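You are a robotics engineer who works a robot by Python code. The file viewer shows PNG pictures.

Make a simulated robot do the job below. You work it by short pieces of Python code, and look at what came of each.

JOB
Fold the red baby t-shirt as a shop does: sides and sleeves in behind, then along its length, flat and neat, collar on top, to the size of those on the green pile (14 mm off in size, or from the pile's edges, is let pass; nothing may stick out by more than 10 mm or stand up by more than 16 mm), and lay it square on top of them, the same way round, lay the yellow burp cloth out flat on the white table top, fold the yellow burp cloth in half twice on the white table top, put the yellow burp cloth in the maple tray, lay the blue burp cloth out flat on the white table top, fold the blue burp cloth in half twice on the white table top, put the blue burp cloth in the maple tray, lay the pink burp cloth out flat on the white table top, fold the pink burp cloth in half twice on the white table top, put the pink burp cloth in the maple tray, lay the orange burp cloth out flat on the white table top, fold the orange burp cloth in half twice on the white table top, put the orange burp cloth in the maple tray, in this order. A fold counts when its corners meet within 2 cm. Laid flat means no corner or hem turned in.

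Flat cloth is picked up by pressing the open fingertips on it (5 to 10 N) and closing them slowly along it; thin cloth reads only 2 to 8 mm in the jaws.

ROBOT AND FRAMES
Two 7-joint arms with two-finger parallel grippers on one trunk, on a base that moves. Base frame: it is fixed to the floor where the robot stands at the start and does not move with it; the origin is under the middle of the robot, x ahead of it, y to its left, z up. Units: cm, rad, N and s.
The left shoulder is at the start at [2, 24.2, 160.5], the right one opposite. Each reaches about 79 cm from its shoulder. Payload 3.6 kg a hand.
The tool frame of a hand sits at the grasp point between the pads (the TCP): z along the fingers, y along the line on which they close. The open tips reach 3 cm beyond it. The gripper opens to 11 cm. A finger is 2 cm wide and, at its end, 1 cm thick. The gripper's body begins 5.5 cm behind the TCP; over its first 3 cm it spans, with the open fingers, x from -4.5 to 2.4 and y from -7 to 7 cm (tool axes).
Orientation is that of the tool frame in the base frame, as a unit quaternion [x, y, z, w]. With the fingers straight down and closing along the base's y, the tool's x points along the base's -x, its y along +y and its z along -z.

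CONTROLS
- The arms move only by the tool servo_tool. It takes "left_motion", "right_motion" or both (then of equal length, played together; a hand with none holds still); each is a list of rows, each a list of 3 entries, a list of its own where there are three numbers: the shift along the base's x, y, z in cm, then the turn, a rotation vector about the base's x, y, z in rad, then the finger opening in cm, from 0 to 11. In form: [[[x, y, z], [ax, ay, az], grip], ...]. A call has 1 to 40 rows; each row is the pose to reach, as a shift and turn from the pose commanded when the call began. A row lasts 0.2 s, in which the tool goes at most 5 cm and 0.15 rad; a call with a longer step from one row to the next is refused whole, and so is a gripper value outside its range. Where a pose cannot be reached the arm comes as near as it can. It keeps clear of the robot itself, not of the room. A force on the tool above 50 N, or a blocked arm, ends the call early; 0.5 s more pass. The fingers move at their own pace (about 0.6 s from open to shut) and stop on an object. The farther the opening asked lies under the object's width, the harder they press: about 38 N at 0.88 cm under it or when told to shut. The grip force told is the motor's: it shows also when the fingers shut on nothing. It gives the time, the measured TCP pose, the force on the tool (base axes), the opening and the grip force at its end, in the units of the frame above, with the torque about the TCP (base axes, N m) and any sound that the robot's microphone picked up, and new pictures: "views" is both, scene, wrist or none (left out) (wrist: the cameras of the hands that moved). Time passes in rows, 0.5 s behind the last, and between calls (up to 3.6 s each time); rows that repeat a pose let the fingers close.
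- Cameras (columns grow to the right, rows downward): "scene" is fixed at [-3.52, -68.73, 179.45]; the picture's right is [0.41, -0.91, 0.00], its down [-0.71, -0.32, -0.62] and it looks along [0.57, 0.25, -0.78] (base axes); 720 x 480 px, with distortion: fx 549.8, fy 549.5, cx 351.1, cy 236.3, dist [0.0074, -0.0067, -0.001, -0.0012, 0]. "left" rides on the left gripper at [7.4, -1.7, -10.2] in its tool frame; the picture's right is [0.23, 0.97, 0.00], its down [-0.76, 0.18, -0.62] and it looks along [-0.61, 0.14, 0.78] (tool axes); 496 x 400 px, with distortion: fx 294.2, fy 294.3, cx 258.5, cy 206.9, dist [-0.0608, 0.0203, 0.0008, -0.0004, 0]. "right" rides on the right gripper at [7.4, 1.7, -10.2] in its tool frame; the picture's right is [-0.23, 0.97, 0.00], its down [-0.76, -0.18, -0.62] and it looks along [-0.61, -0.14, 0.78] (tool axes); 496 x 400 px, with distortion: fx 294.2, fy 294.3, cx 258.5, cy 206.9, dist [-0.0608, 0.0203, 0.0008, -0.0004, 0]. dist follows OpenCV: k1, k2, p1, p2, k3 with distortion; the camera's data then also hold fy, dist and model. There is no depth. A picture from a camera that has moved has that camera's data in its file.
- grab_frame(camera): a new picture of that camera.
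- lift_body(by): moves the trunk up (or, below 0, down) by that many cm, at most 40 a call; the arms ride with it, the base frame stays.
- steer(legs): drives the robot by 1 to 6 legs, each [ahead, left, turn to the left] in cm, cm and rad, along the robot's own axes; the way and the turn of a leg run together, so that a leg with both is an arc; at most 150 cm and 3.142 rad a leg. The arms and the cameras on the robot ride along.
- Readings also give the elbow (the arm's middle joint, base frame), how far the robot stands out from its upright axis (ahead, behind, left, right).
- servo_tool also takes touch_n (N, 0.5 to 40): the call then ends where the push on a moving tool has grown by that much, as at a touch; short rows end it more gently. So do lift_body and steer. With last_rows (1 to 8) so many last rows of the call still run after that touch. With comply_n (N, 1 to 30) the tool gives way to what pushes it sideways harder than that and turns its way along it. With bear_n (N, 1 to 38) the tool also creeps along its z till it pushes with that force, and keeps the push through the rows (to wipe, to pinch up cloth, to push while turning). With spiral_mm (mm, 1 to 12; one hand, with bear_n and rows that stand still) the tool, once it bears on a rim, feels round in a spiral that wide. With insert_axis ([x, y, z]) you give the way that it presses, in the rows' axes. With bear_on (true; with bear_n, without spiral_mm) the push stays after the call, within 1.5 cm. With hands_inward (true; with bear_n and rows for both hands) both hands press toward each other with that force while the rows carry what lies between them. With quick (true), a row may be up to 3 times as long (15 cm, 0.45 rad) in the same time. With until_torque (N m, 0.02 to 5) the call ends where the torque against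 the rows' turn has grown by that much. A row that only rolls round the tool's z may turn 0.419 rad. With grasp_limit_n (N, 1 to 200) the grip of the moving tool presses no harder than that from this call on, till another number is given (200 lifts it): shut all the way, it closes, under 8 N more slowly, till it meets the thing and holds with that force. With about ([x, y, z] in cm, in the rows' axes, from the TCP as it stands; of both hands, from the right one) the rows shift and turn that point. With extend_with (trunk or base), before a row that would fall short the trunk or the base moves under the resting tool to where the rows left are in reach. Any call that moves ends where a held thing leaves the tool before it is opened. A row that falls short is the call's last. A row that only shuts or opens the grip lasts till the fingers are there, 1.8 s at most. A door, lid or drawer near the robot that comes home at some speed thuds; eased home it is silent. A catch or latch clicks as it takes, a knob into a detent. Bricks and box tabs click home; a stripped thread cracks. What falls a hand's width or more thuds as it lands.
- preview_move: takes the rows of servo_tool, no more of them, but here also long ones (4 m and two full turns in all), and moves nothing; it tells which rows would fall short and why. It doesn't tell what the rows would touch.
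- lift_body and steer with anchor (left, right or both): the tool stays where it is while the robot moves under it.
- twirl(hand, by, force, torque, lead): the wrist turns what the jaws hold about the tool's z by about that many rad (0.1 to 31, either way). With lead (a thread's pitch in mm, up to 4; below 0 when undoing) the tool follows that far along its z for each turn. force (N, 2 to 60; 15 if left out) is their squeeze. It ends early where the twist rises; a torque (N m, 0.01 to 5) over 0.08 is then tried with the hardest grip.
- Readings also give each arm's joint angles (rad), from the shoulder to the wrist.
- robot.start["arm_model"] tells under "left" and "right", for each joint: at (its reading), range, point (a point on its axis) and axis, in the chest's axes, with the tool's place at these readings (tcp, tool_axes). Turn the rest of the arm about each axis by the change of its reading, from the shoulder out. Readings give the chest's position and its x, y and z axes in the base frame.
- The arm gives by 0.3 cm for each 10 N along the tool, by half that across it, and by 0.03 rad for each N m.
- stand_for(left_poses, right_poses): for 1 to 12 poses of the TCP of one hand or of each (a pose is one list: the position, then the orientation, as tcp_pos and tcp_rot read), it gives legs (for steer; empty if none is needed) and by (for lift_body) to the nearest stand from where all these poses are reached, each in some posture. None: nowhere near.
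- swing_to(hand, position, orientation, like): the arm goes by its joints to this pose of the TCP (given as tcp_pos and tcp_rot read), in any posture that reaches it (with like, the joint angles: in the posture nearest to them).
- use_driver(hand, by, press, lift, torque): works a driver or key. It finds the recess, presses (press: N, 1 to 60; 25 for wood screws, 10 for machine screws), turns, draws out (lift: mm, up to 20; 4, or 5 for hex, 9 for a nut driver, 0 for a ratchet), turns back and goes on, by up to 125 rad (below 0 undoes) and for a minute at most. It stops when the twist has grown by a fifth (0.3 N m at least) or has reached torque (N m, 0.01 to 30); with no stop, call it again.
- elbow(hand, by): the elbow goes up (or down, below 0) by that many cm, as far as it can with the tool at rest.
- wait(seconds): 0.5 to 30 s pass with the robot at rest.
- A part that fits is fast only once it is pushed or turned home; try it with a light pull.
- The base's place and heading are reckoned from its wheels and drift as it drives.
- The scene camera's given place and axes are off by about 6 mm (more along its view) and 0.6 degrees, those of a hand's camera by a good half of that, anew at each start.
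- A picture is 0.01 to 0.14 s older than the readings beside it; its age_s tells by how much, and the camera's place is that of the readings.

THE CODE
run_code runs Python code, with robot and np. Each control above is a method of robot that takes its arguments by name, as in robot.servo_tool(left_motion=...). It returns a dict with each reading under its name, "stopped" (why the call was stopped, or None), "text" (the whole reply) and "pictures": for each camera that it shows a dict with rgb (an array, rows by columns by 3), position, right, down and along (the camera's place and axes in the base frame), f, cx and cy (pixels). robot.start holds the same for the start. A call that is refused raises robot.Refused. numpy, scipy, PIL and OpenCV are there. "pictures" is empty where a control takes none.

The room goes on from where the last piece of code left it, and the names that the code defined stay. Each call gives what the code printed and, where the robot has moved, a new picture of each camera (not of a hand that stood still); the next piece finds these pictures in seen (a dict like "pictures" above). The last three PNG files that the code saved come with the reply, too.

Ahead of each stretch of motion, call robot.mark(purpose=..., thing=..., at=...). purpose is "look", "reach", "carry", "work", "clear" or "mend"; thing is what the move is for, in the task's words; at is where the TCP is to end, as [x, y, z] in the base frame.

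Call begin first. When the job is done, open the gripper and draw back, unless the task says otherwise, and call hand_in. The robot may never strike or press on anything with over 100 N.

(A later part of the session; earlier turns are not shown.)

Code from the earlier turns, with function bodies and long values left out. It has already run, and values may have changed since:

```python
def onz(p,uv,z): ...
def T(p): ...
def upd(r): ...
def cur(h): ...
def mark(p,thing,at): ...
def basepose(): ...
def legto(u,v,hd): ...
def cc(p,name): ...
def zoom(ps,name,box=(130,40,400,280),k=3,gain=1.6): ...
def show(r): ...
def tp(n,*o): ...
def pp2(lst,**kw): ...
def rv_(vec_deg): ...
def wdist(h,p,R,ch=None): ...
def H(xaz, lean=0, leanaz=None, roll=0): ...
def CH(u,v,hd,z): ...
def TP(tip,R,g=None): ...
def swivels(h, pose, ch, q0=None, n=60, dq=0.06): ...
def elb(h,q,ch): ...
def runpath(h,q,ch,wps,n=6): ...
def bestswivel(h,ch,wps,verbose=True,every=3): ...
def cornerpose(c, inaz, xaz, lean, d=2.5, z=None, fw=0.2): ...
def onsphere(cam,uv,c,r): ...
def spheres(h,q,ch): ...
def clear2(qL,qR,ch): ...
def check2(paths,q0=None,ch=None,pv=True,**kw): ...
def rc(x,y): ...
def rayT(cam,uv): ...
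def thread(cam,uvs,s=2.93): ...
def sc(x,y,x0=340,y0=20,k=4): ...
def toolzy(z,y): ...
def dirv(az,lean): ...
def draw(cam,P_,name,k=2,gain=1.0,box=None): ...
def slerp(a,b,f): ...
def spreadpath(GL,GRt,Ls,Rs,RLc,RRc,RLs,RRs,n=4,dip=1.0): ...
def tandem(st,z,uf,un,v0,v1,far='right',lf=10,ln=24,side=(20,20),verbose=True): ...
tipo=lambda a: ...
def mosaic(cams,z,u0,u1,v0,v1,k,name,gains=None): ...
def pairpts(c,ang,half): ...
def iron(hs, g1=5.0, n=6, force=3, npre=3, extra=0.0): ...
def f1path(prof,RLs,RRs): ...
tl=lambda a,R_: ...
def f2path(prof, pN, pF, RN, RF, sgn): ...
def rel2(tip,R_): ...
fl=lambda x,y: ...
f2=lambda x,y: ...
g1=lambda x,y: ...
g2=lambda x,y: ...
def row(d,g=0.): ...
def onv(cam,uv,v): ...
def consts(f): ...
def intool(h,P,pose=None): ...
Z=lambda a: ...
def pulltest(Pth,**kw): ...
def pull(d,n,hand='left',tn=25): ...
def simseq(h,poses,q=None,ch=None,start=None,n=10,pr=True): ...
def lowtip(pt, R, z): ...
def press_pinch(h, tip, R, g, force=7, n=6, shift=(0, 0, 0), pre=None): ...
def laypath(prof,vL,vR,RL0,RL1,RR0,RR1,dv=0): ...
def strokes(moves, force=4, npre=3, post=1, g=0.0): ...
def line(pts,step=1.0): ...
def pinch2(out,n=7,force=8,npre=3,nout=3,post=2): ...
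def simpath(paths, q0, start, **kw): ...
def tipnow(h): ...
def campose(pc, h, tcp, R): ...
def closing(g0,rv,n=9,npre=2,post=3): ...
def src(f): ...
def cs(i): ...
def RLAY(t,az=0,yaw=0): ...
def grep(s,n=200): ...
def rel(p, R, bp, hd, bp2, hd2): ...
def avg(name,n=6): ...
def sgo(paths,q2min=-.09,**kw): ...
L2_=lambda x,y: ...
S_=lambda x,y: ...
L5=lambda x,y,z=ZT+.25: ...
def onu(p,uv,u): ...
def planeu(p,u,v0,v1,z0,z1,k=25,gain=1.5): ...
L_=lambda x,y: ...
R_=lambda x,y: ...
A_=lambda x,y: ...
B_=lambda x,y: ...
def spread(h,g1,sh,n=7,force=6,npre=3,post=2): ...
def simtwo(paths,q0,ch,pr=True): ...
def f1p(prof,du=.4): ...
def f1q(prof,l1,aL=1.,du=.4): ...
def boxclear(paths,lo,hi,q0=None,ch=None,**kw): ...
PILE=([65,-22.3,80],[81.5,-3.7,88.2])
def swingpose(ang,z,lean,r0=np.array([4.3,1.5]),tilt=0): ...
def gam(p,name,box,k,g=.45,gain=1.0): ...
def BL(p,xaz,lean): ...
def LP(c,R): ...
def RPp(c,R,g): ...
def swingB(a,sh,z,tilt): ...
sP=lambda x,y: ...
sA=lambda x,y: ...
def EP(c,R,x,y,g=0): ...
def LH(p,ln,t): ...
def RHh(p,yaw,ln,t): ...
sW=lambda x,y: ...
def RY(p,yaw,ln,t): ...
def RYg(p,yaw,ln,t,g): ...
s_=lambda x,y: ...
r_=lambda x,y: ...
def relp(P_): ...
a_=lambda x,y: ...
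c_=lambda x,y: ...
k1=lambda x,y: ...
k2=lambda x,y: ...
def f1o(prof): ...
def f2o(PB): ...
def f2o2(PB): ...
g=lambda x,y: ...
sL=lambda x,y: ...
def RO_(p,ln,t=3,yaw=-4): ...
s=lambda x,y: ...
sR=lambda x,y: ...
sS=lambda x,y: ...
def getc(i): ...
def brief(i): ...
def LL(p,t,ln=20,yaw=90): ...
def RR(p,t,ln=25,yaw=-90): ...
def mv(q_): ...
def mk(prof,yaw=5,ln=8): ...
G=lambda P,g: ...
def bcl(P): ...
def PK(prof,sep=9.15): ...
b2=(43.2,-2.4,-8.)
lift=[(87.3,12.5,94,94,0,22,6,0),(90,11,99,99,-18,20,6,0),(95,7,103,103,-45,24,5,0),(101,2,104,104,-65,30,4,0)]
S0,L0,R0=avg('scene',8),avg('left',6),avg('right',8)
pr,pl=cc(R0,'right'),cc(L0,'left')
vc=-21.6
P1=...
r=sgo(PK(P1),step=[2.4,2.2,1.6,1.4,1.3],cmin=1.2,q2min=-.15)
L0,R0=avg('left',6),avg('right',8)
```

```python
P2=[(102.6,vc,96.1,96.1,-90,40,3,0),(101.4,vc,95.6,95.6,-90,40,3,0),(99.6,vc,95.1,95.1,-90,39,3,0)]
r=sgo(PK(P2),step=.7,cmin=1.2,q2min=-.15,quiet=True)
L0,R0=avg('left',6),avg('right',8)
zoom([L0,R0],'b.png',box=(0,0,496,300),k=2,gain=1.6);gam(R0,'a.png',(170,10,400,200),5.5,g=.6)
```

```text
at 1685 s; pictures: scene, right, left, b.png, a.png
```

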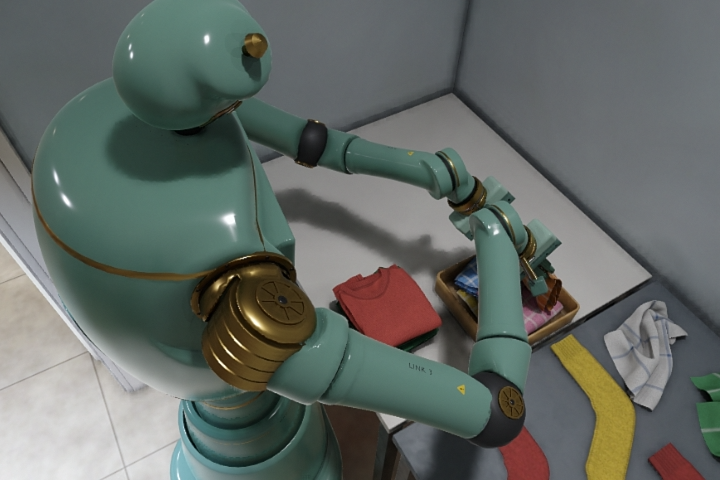

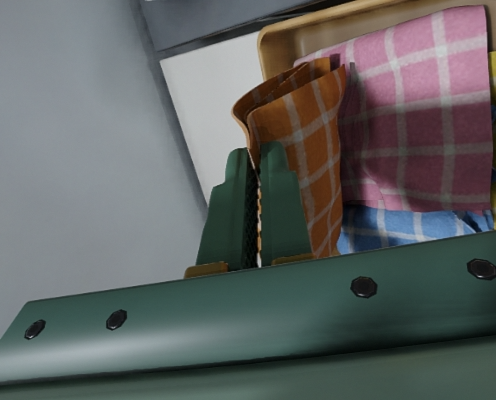

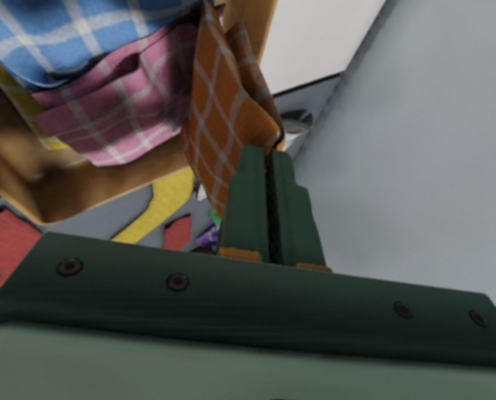

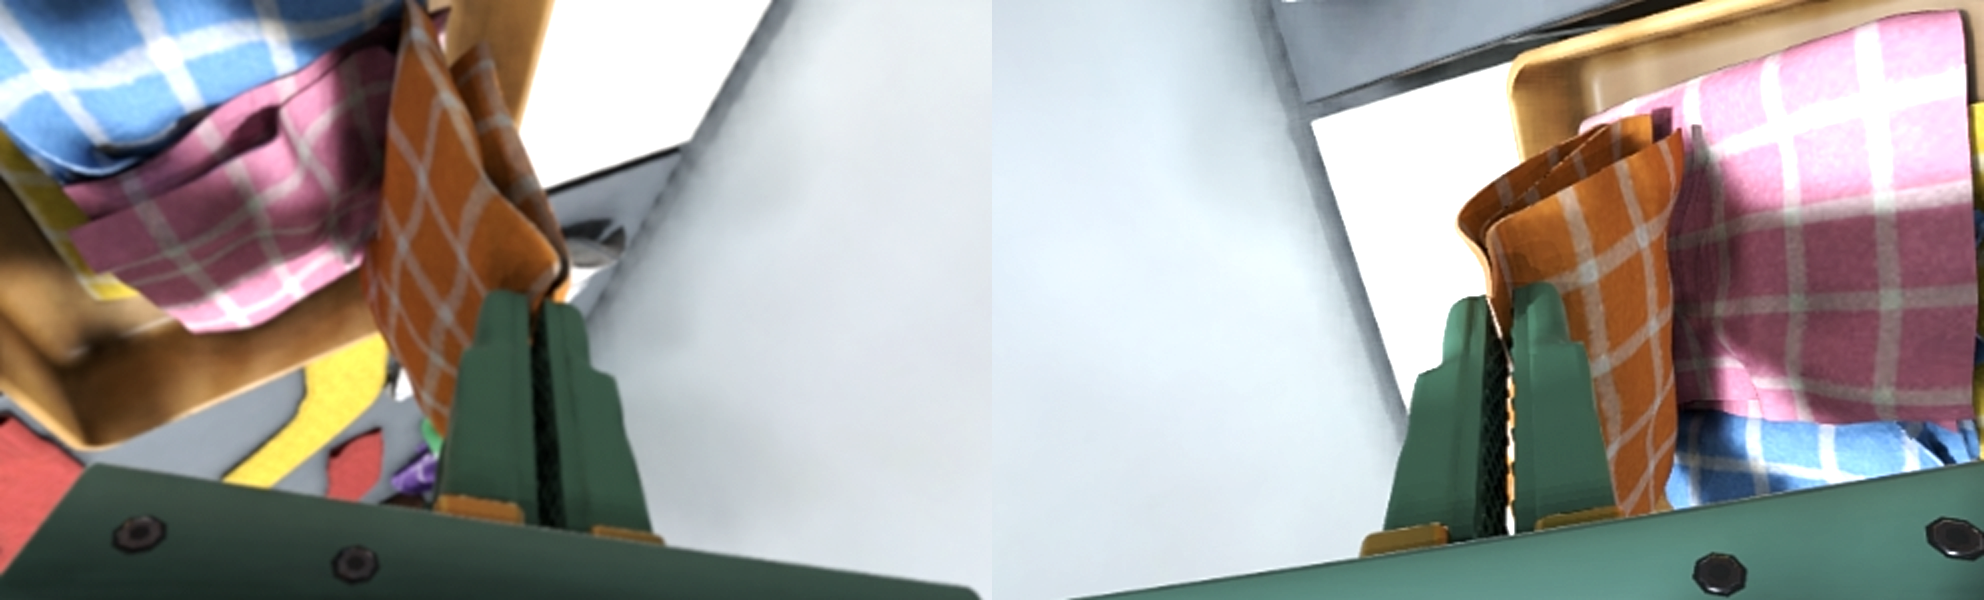

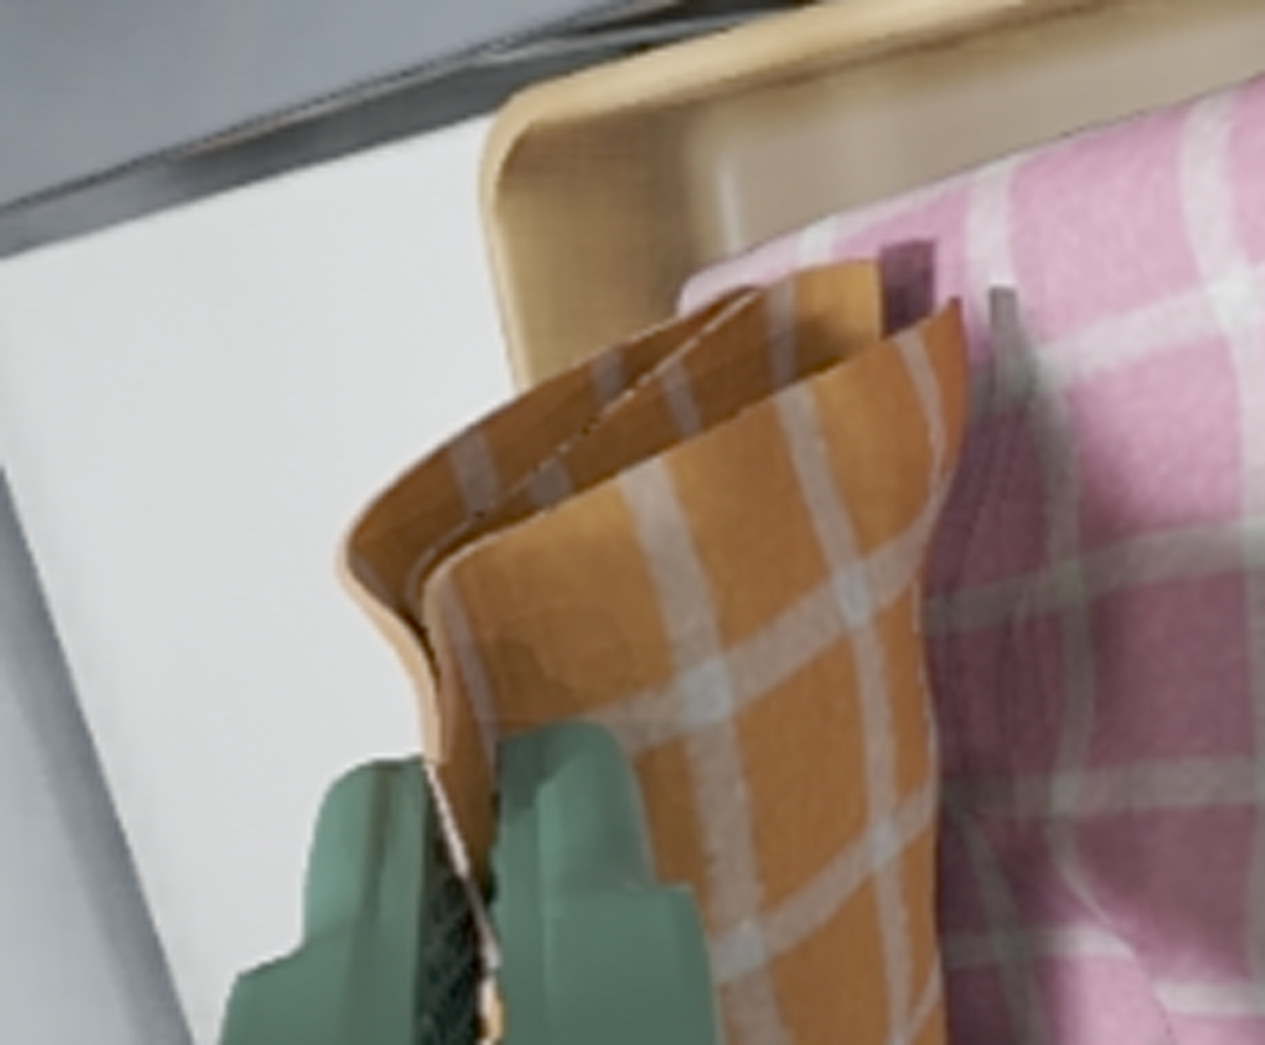

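```python
P3=[(102,vc,98.5,98.5,-90,38,3,0),(107,vc,99,99,-90,38,3,0),(109.3,vc,97,97,-90,38,3,0),(109.3,vc,93.2,93.2,-90,39,3,0),(106,vc,92.6,92.6,-90,41,3,0),(102,vc,91.9,91.9,-90,42,3,0),(99,vc,90.9,90.9,-90,42,3,0)]
check2(PK(P3),step=1.8,pv=True)
r=sgo(PK(P3),step=[2.2,2.4,2,1.6,1.5,1.4,1.2],cmin=1.2,q2min=-.2)
L0,R0=avg('left',6),avg('right',8)
zoom([L0,R0],'b.png',box=(0,0,496,300),k=2,gain=1.6);gam(R0,'a.png',(150,10,400,210),5,g=.6)
```

```text
17 rows: every row is in reach
  left q_end [ 0.77  0.08 -0.99  1.45  0.53 -1.19 -0.23] elb [ 71.8  18.  102.1] | arm max v 25.9, elbow min z 102.1, q2min -0.04 q4min 0.93 q6 -1.40..-0.98 err 0.0
  right q_end [ 0.98  0.54 -1.24  1.7   0.75 -1.57 -0.03] elb [ 65.1 -43.8 108.3] | arm max v -17.5, elbow min z 108.3, q2min 0.31 q4min 1.16 q6 -1.74..-1.36 err 0.0
  clearance 2.8 (19, 13) row 2
t=1689.4 stopped: None
  > stops so far: 4, the hardest at 51 N
  left [ 97.22 -15.66  92.82] z [ 0.6  -0.45 -0.66] F [ 0.3 -0.4  0.1] op 0.29 25.1 elb [ 71.37  17.9  102.19] q [ 0.76  0.08 -0.98  1.46  0.52 -1.2  -0.24]
  right [ 97.09 -25.7   93.01] z [ 0.66 -0.18 -0.73] F [-0.14 -0.48 -0.5 ] op 0.42 27.6 elb [ 65.2  -43.73 108.8 ] q [ 0.99  0.54 -1.25  1.69  0.75 -1.56 -0.02]
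at 1689 s; pictures: scene, right, left, b.png, a.png
```

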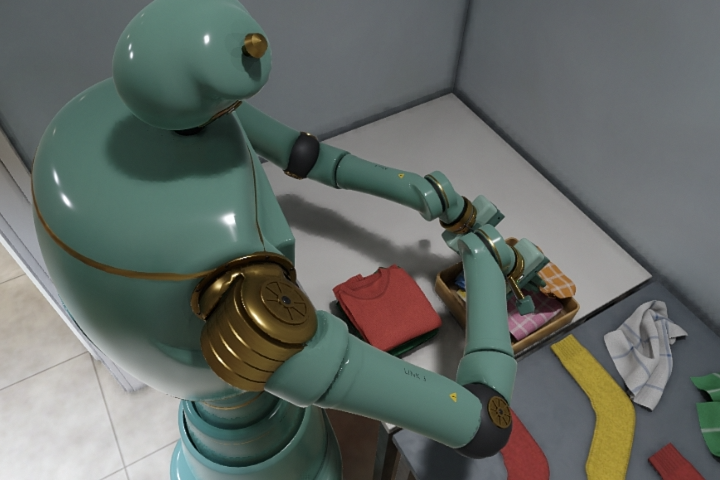

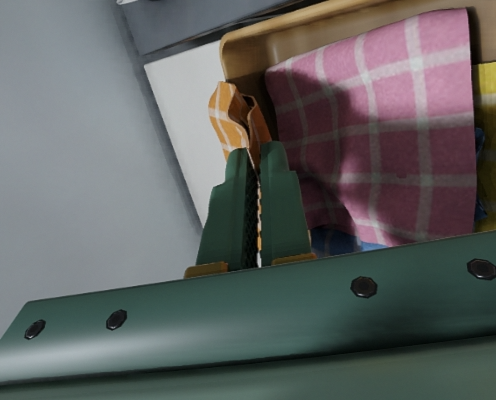

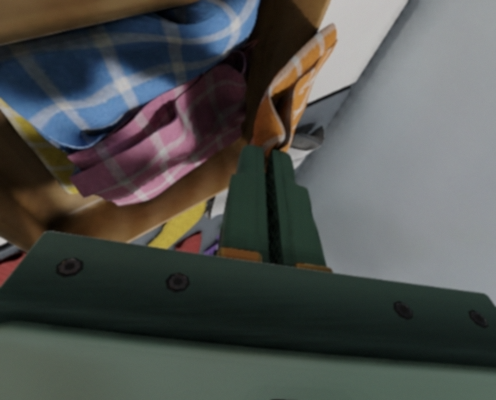

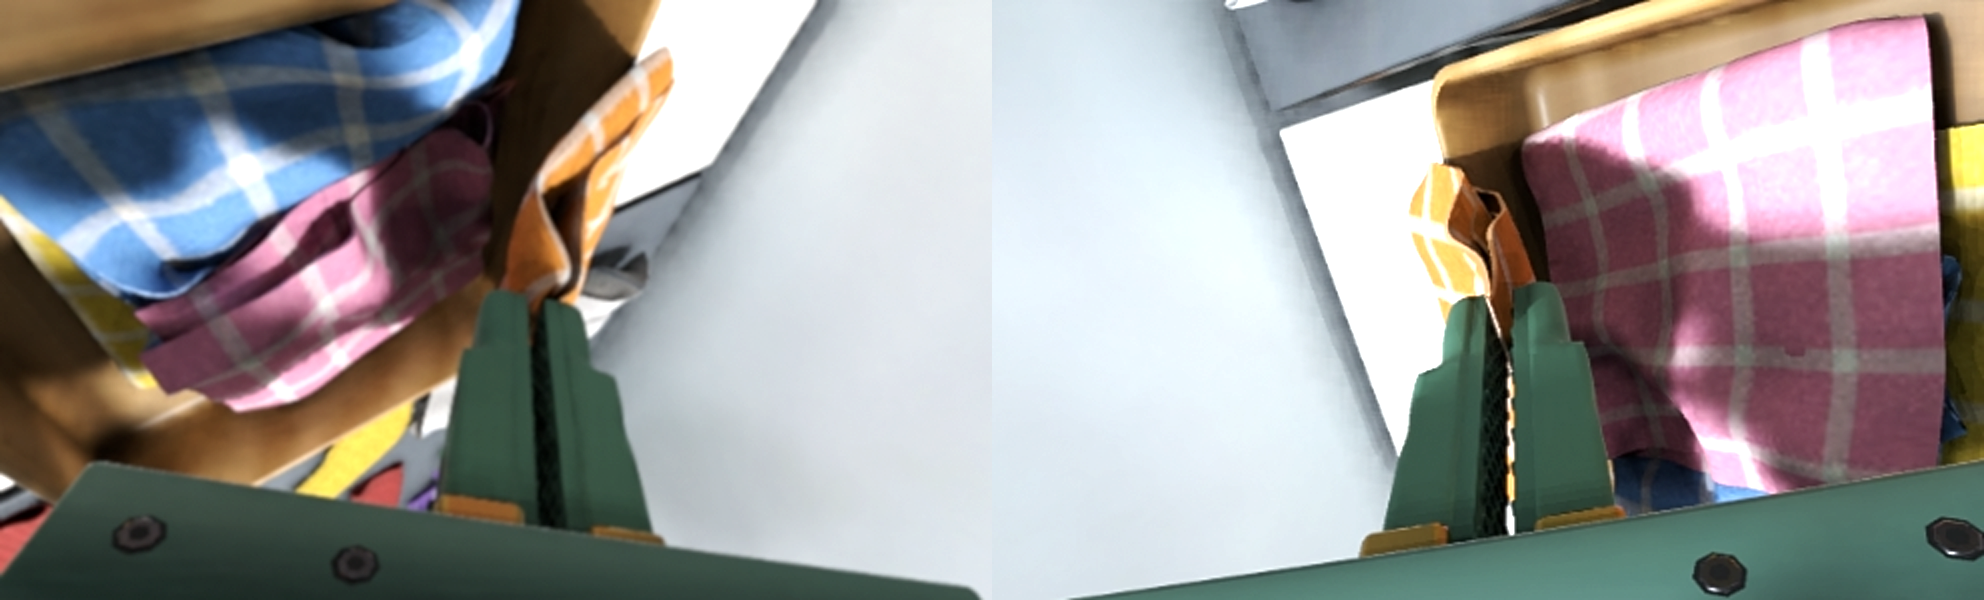

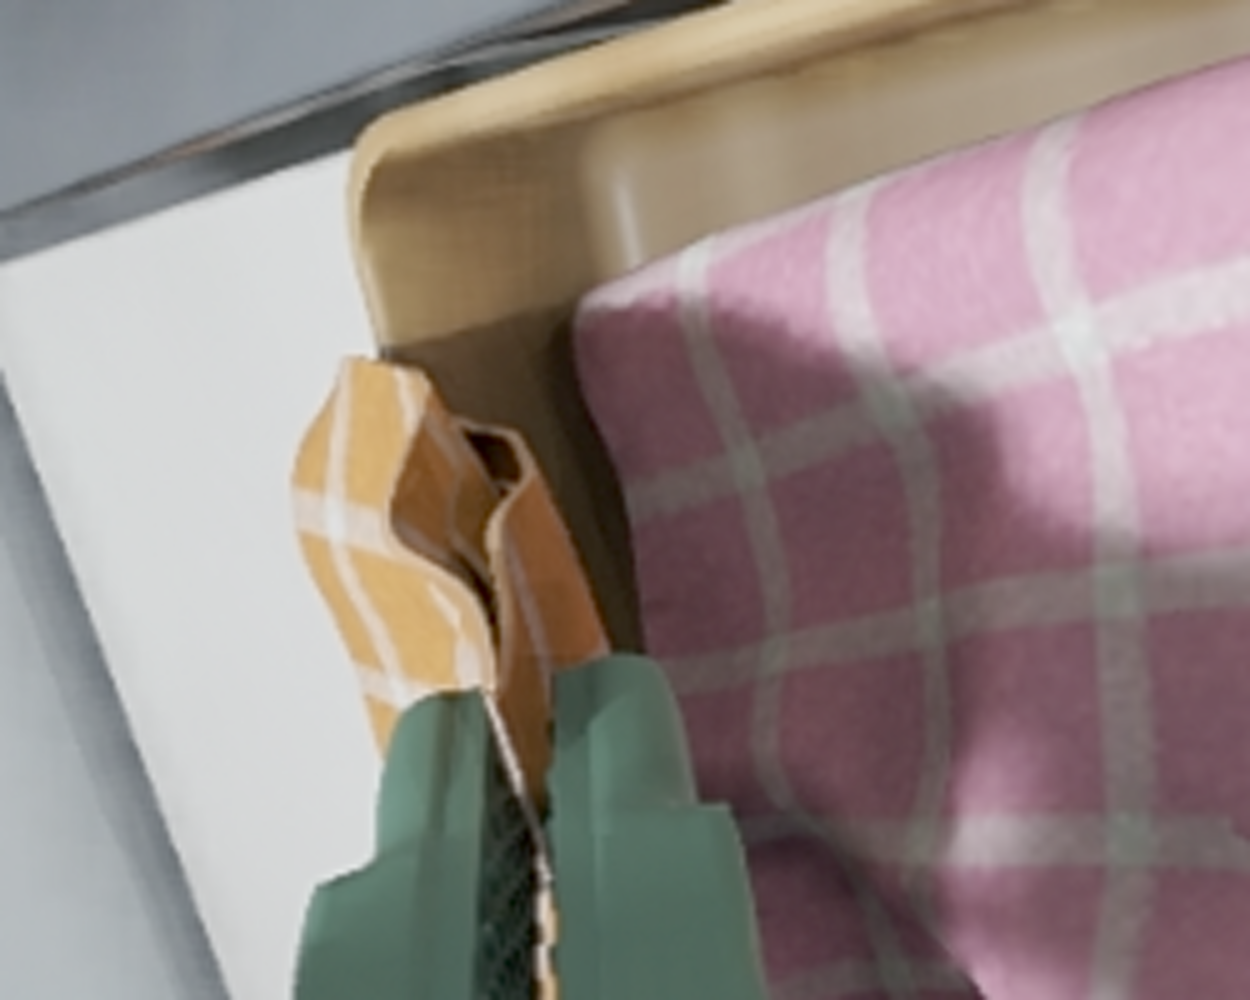

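```python
P4=[(97.3,vc,89.5,89.5,-90,40,3,0),(95.7,vc,88.2,88.2,-90,37,3,0),(94.4,vc,87.5,87.4,-90,34,3,0)]
P5=[(93.2,vc,87.2,87.0,-90,31,2,0),(92.2,vc,86.8,86.5,-90,27,2,0)]
print(boxclear(PK(P4),*PILE,step=1),boxclear(PK(P4+P5),*PILE,step=1))
r=sgo(PK(P4),step=1.0,cmin=1.2,q2min=-.2)
S0,L0,R0=avg('scene',8),avg('left',6),avg('right',8)
zoom([L0,R0],'b.png',box=(0,0,496,300),k=2,gain=1.6);gam(R0,'a.png',(150,30,400,230),5,g=.6);zoom([S0],'c.png',box=(490,230,600,340),k=9,gain=1.6)
```

```text
{'left': (3.0, 7, 14), 'right': (3.1, 7, 19)} {'left': (2.6, 9, 14), 'right': (2.7, 9, 19)}
t=1691.5 stopped: None
  > stops so far: 4, the hardest at 51 N
  left [ 92.9  -15.81  89.68] z [ 0.5  -0.45 -0.74] F [ 0.32 -0.26  0.4 ] op 0.28 24.9 elb [ 69.63  18.13 100.45] q [ 0.68  0.07 -0.98  1.5   0.6  -1.28 -0.2 ]
  right [ 92.84 -25.68  89.83] z [ 0.55 -0.17 -0.82] F [ 0.12 -0.16 -0.4 ] op 0.42 27.5 elb [ 63.73 -44.6  107.5 ] q [ 0.92  0.58 -1.26  1.76  0.85 -1.65  0.  ]
at 1691 s; pictures: scene, right, left, b.png, a.png, c.png
```

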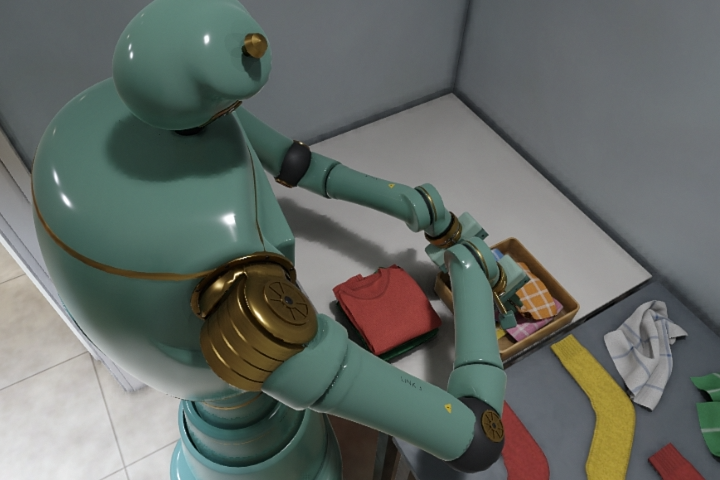

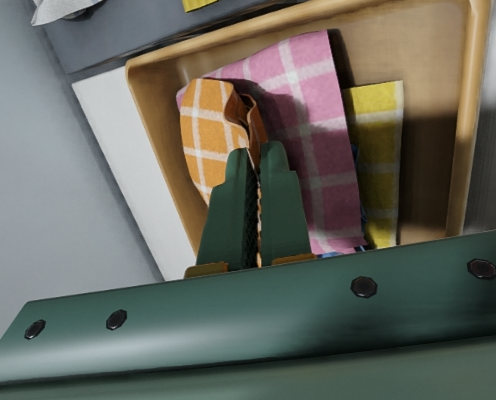

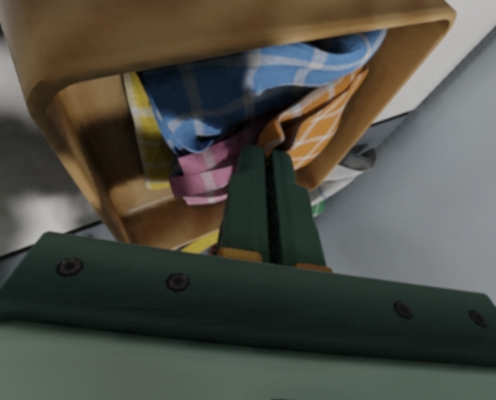

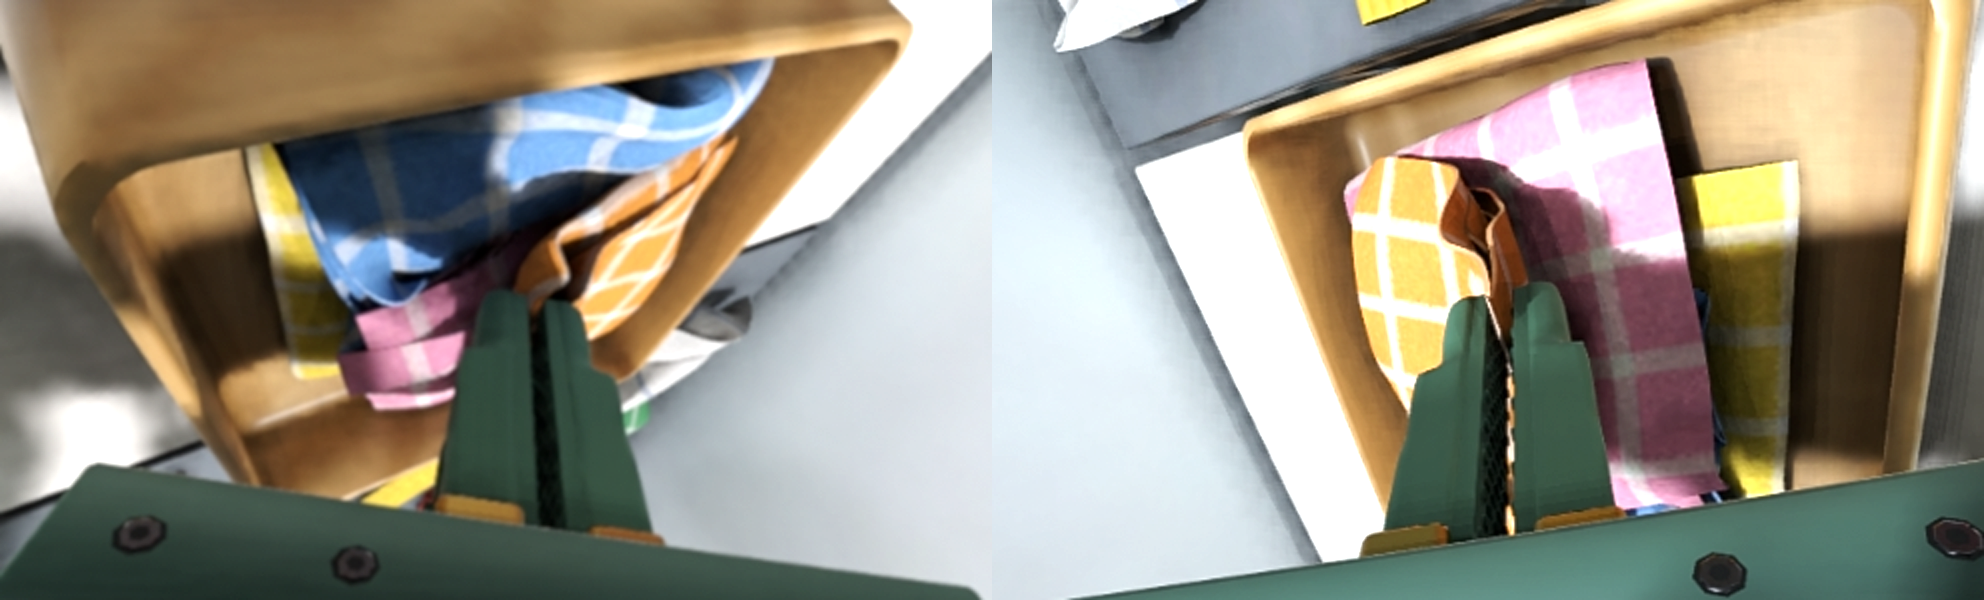

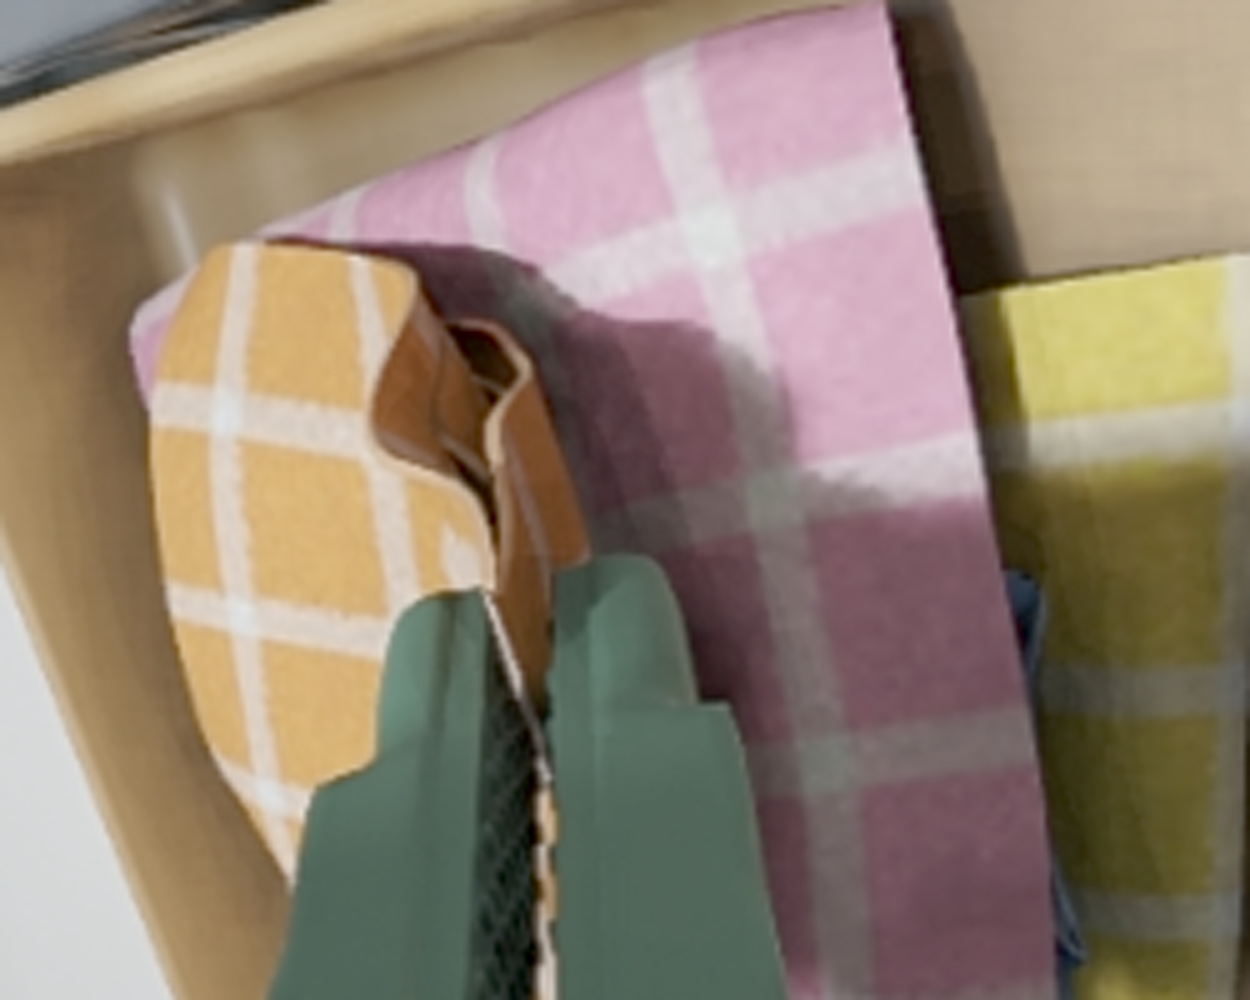

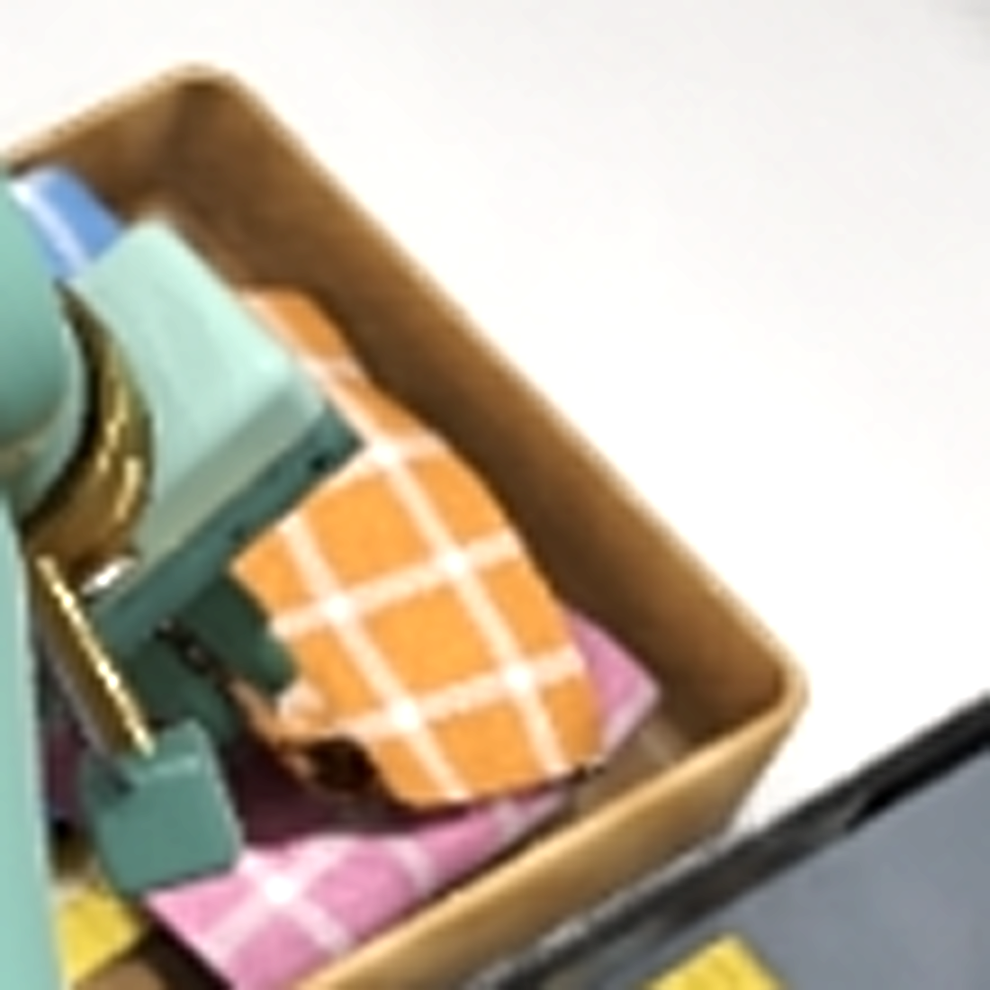

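```python
P5=[(93.0,vc,88.0,88.0,-90,30,2,0),(91.5,vc,88.4,88.4,-90,26,2,0),(90.2,vc,88.4,88.4,-90,22,2,0)]
print(boxclear(PK(P5),*PILE,step=1))
r=sgo(PK(P5),step=.7,cmin=1.2,q2min=-.2)
S0,L0,R0=avg('scene',10),avg('left',6),avg('right',8)
zoom([L0,R0],'b.png',box=(0,0,496,300),k=2,gain=1.6);gam(R0,'a.png',(110,30,360,230),5,g=.6);zoom([S0],'c.png',box=(480,235,590,345),k=9,gain=1.6)
```

```text
{'left': (3.0, 0, 14), 'right': (3.3, 0, 19)}
t=1693.6 stopped: None
  > stops so far: 4, the hardest at 51 N
  left [ 89.07 -15.61  91.09] z [ 0.33 -0.44 -0.83] F [-0.28  0.04  0.3 ] op 0.28 25.0 elb [ 69.19  17.64 100.14] q [ 0.66  0.05 -0.91  1.6   0.85 -1.58 -0.08]
  right [ 88.86 -25.57  91.36] z [ 0.37 -0.17 -0.91] F [-0.66 -0.12 -0.7 ] op 0.42 27.9 elb [ 63.9  -45.21 108.48] q [ 0.95  0.59 -1.22  1.84  1.19 -1.91  0.06]
at 1694 s; pictures: scene, right, left, b.png, a.png, c.png
```

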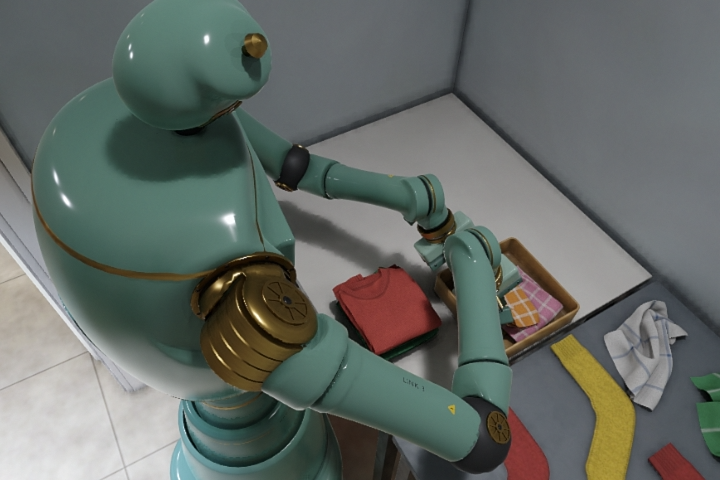

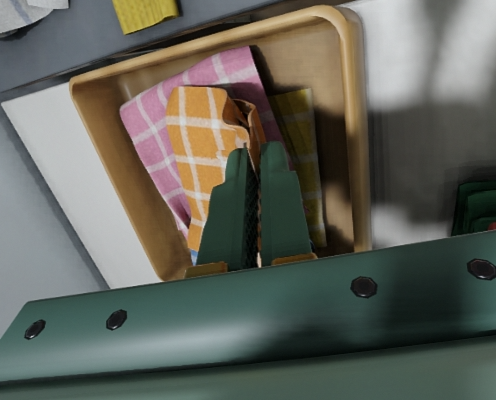

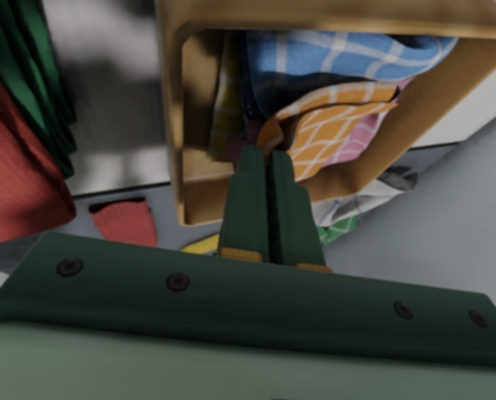

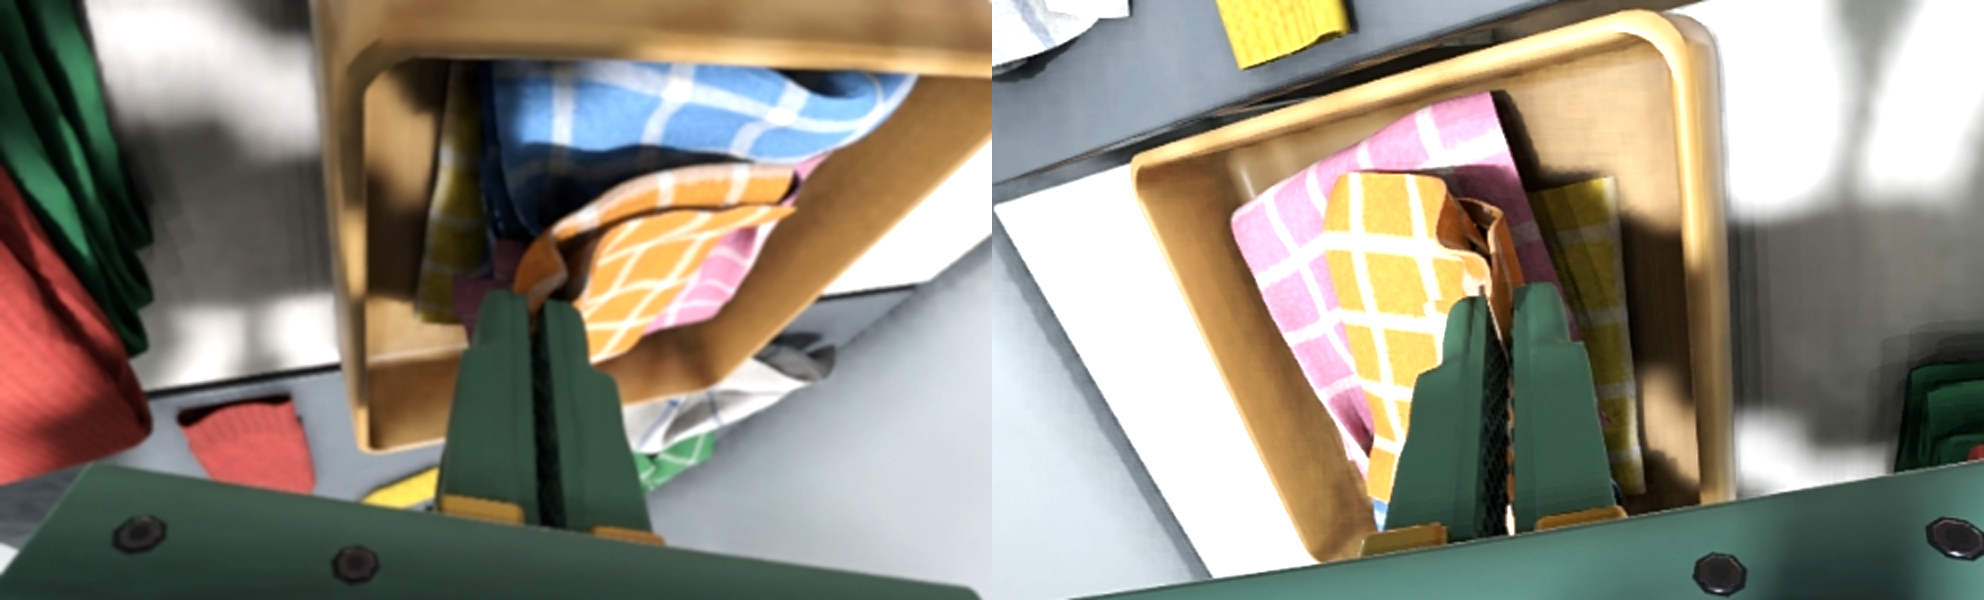

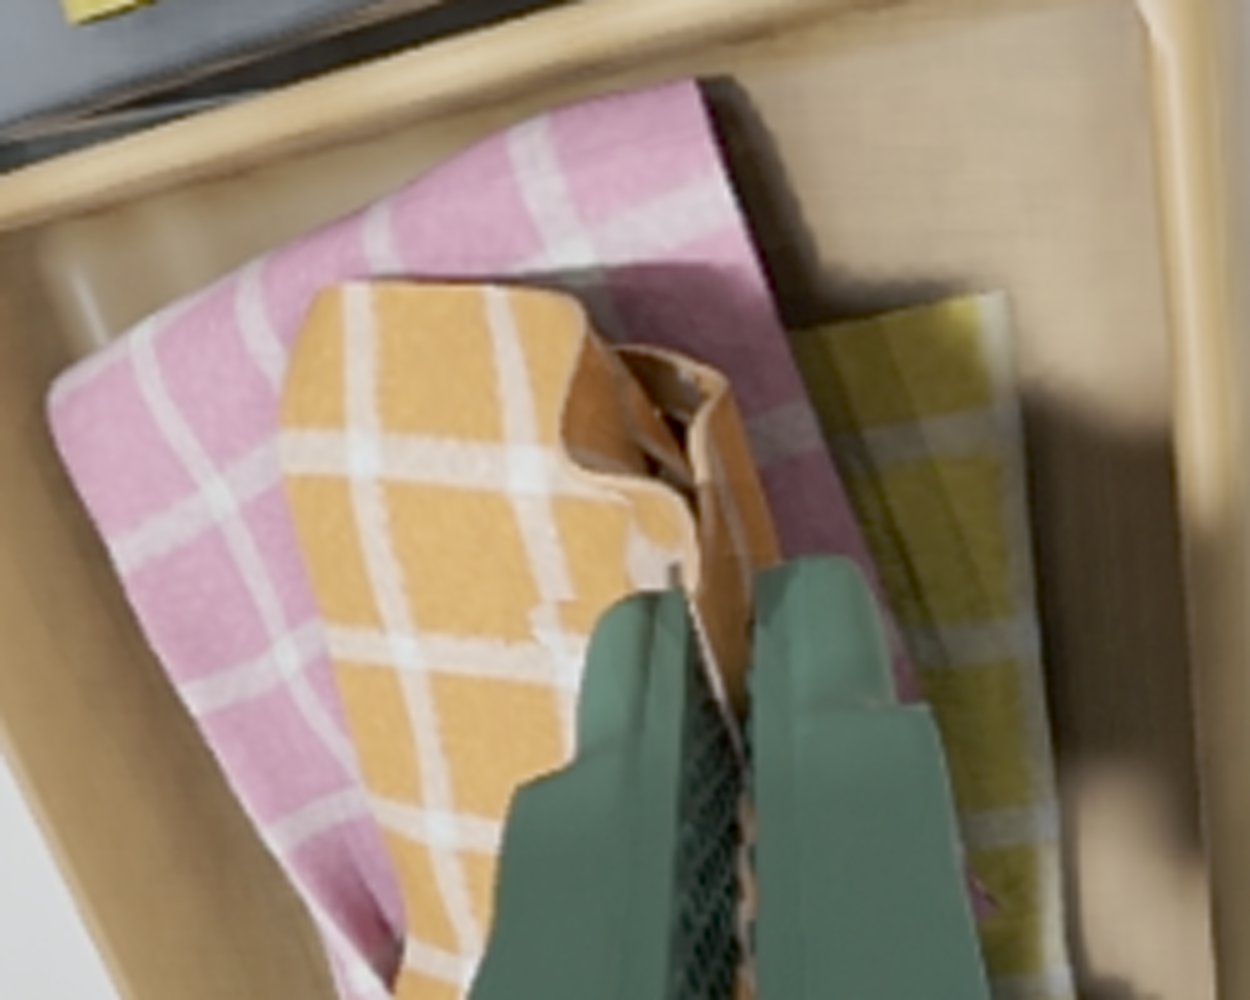

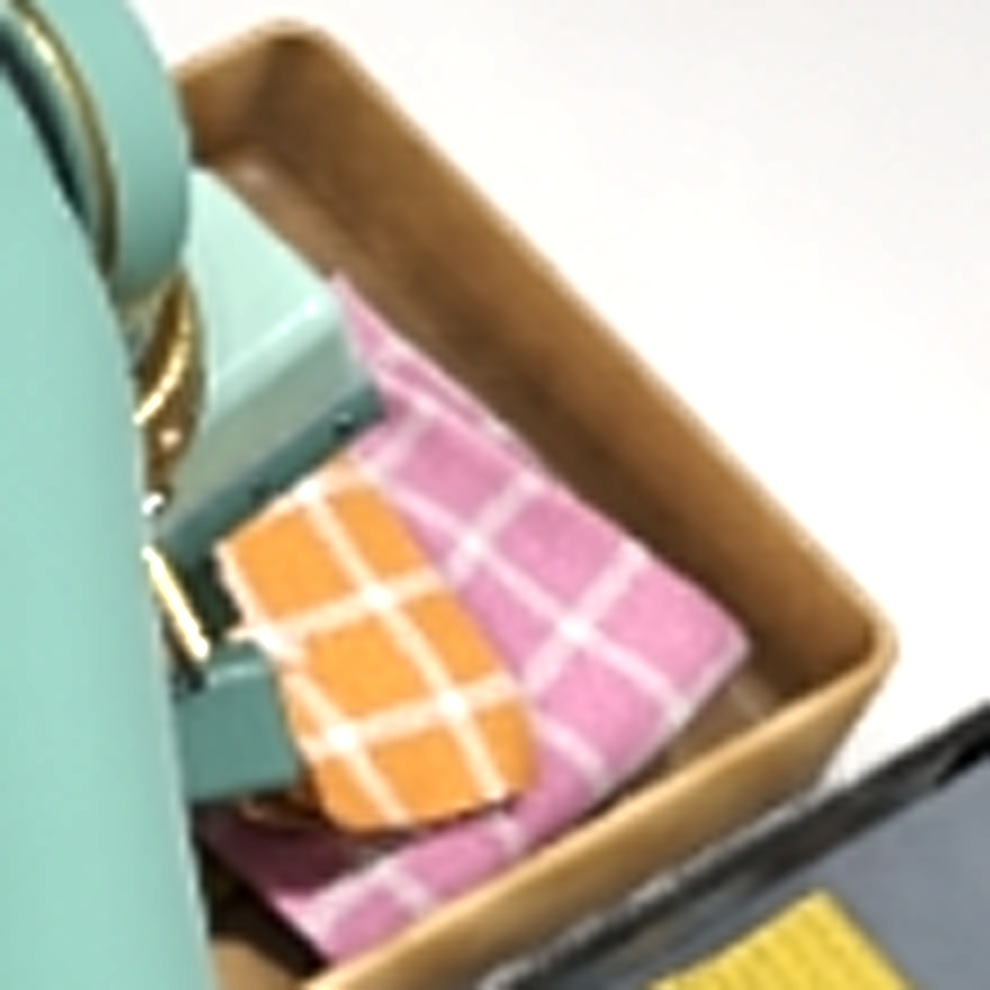

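```python
P6=[(90.1,vc,87.5,87.2,-90,23,2,0),(89.9,vc,86.9,86.2,-90,23,2,0)]
print(boxclear(PK(P6),*PILE,step=1))
r=sgo(PK(P6),step=.7,cmin=1.2,q2min=-.2,quiet=True);print(T(r['left_force']).round(1),T(r['right_force']).round(1))
tl_,tr_=tipnow('left'),tipnow('right');Rl,Rr=cur('left')[1],cur('right')[1]
RRv=H(-60,-8)
pl_=[TP(tl_+[-.1,0,.25],Rl,.9),TP(tl_+[-.2,.1,.8],Rl,2.0),TP(tl_+[-.6,1.2,4],Rl,2.6),TP([92,-10,94],tl(20,H(90,-22)),4),TP([94,-3,96],tl(18,H(90,-18)),5)]
pr_=[TP(tr_+[-.1,0,.25],Rr,.9),TP(tr_+[-.2,0,.8],Rr,2.0),TP(tr_+[-.6,0,4],Rr,2.6),TP([93,-26.5,93.5],tl(14,H(-80,4)),4),TP([97,-27,93.5],tl(6,H(-70,-8)),6)]
Pth={'left':pl_,'right':pr_};check2(Pth,pv=False,step=[.5,.6,1.5,3,3])
mark('clear','orange burp cloth',pr_[-1][0])
r=sgo(Pth,step=[.5,.6,1.5,3,3],cmin=1.2,q2min=-.2)
S0,L0,R0=avg('scene',10),avg('left',8),avg('right',10)
zoom([L0,R0],'b.png',box=(0,0,496,300),k=2,gain=1.6); mosaic([cc(S0,'scene'),cc(L0,'left'),cc(R0,'right')],86,84,109,-35,-9,24,'m.png',gains=[1.5,1.8,1.4])
```

```text
{'left': (2.9, 4, 14), 'right': (2.7, 4, 19)}
[ 0.5 -1.  -1. ] [0.3 0.3 0.3]
  left q_end [ 0.76  0.27 -0.69  1.82  1.33 -2.08  0.07] elb [ 72.2  24.6 102.8] | arm max v 30.6, elbow min z 99.7, q2min 0.05 q4min 1.56 q6 -2.08..-1.50 err 0.0
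  right q_end [ 1.18  0.45 -1.04  1.25  1.77 -1.93 -0.78] elb [ 69.5 -41.9 113.1] | arm max v -17.7, elbow min z 107.5, q2min 0.45 q4min 1.25 q6 -1.97..-1.83 err 0.0
  clearance 2.8 (19, 13) row 0
t=1698.7 stopped: None
  > stops so far: 4, the hardest at 51 N
  left [93.04 -2.19 98.45] z [ 0.29 -0.32 -0.9 ] F [ 0.4 -0.2  0.3] op 5.01 0.1 elb [ 72.67  25.31 103.25] q [ 0.78  0.3  -0.73  1.83  1.33 -2.03  0.07]
  right [ 96.94 -27.22  96.38] z [ 0.05  0.13 -0.99] F [-0.42  0.06 -0.1 ] op 5.93 0.0 elb [ 69.4  -41.87 113.25] q [ 1.19  0.45 -1.05  1.24  1.78 -1.93 -0.77]
at 1699 s; pictures: scene, right, left, b.png, m.png
```

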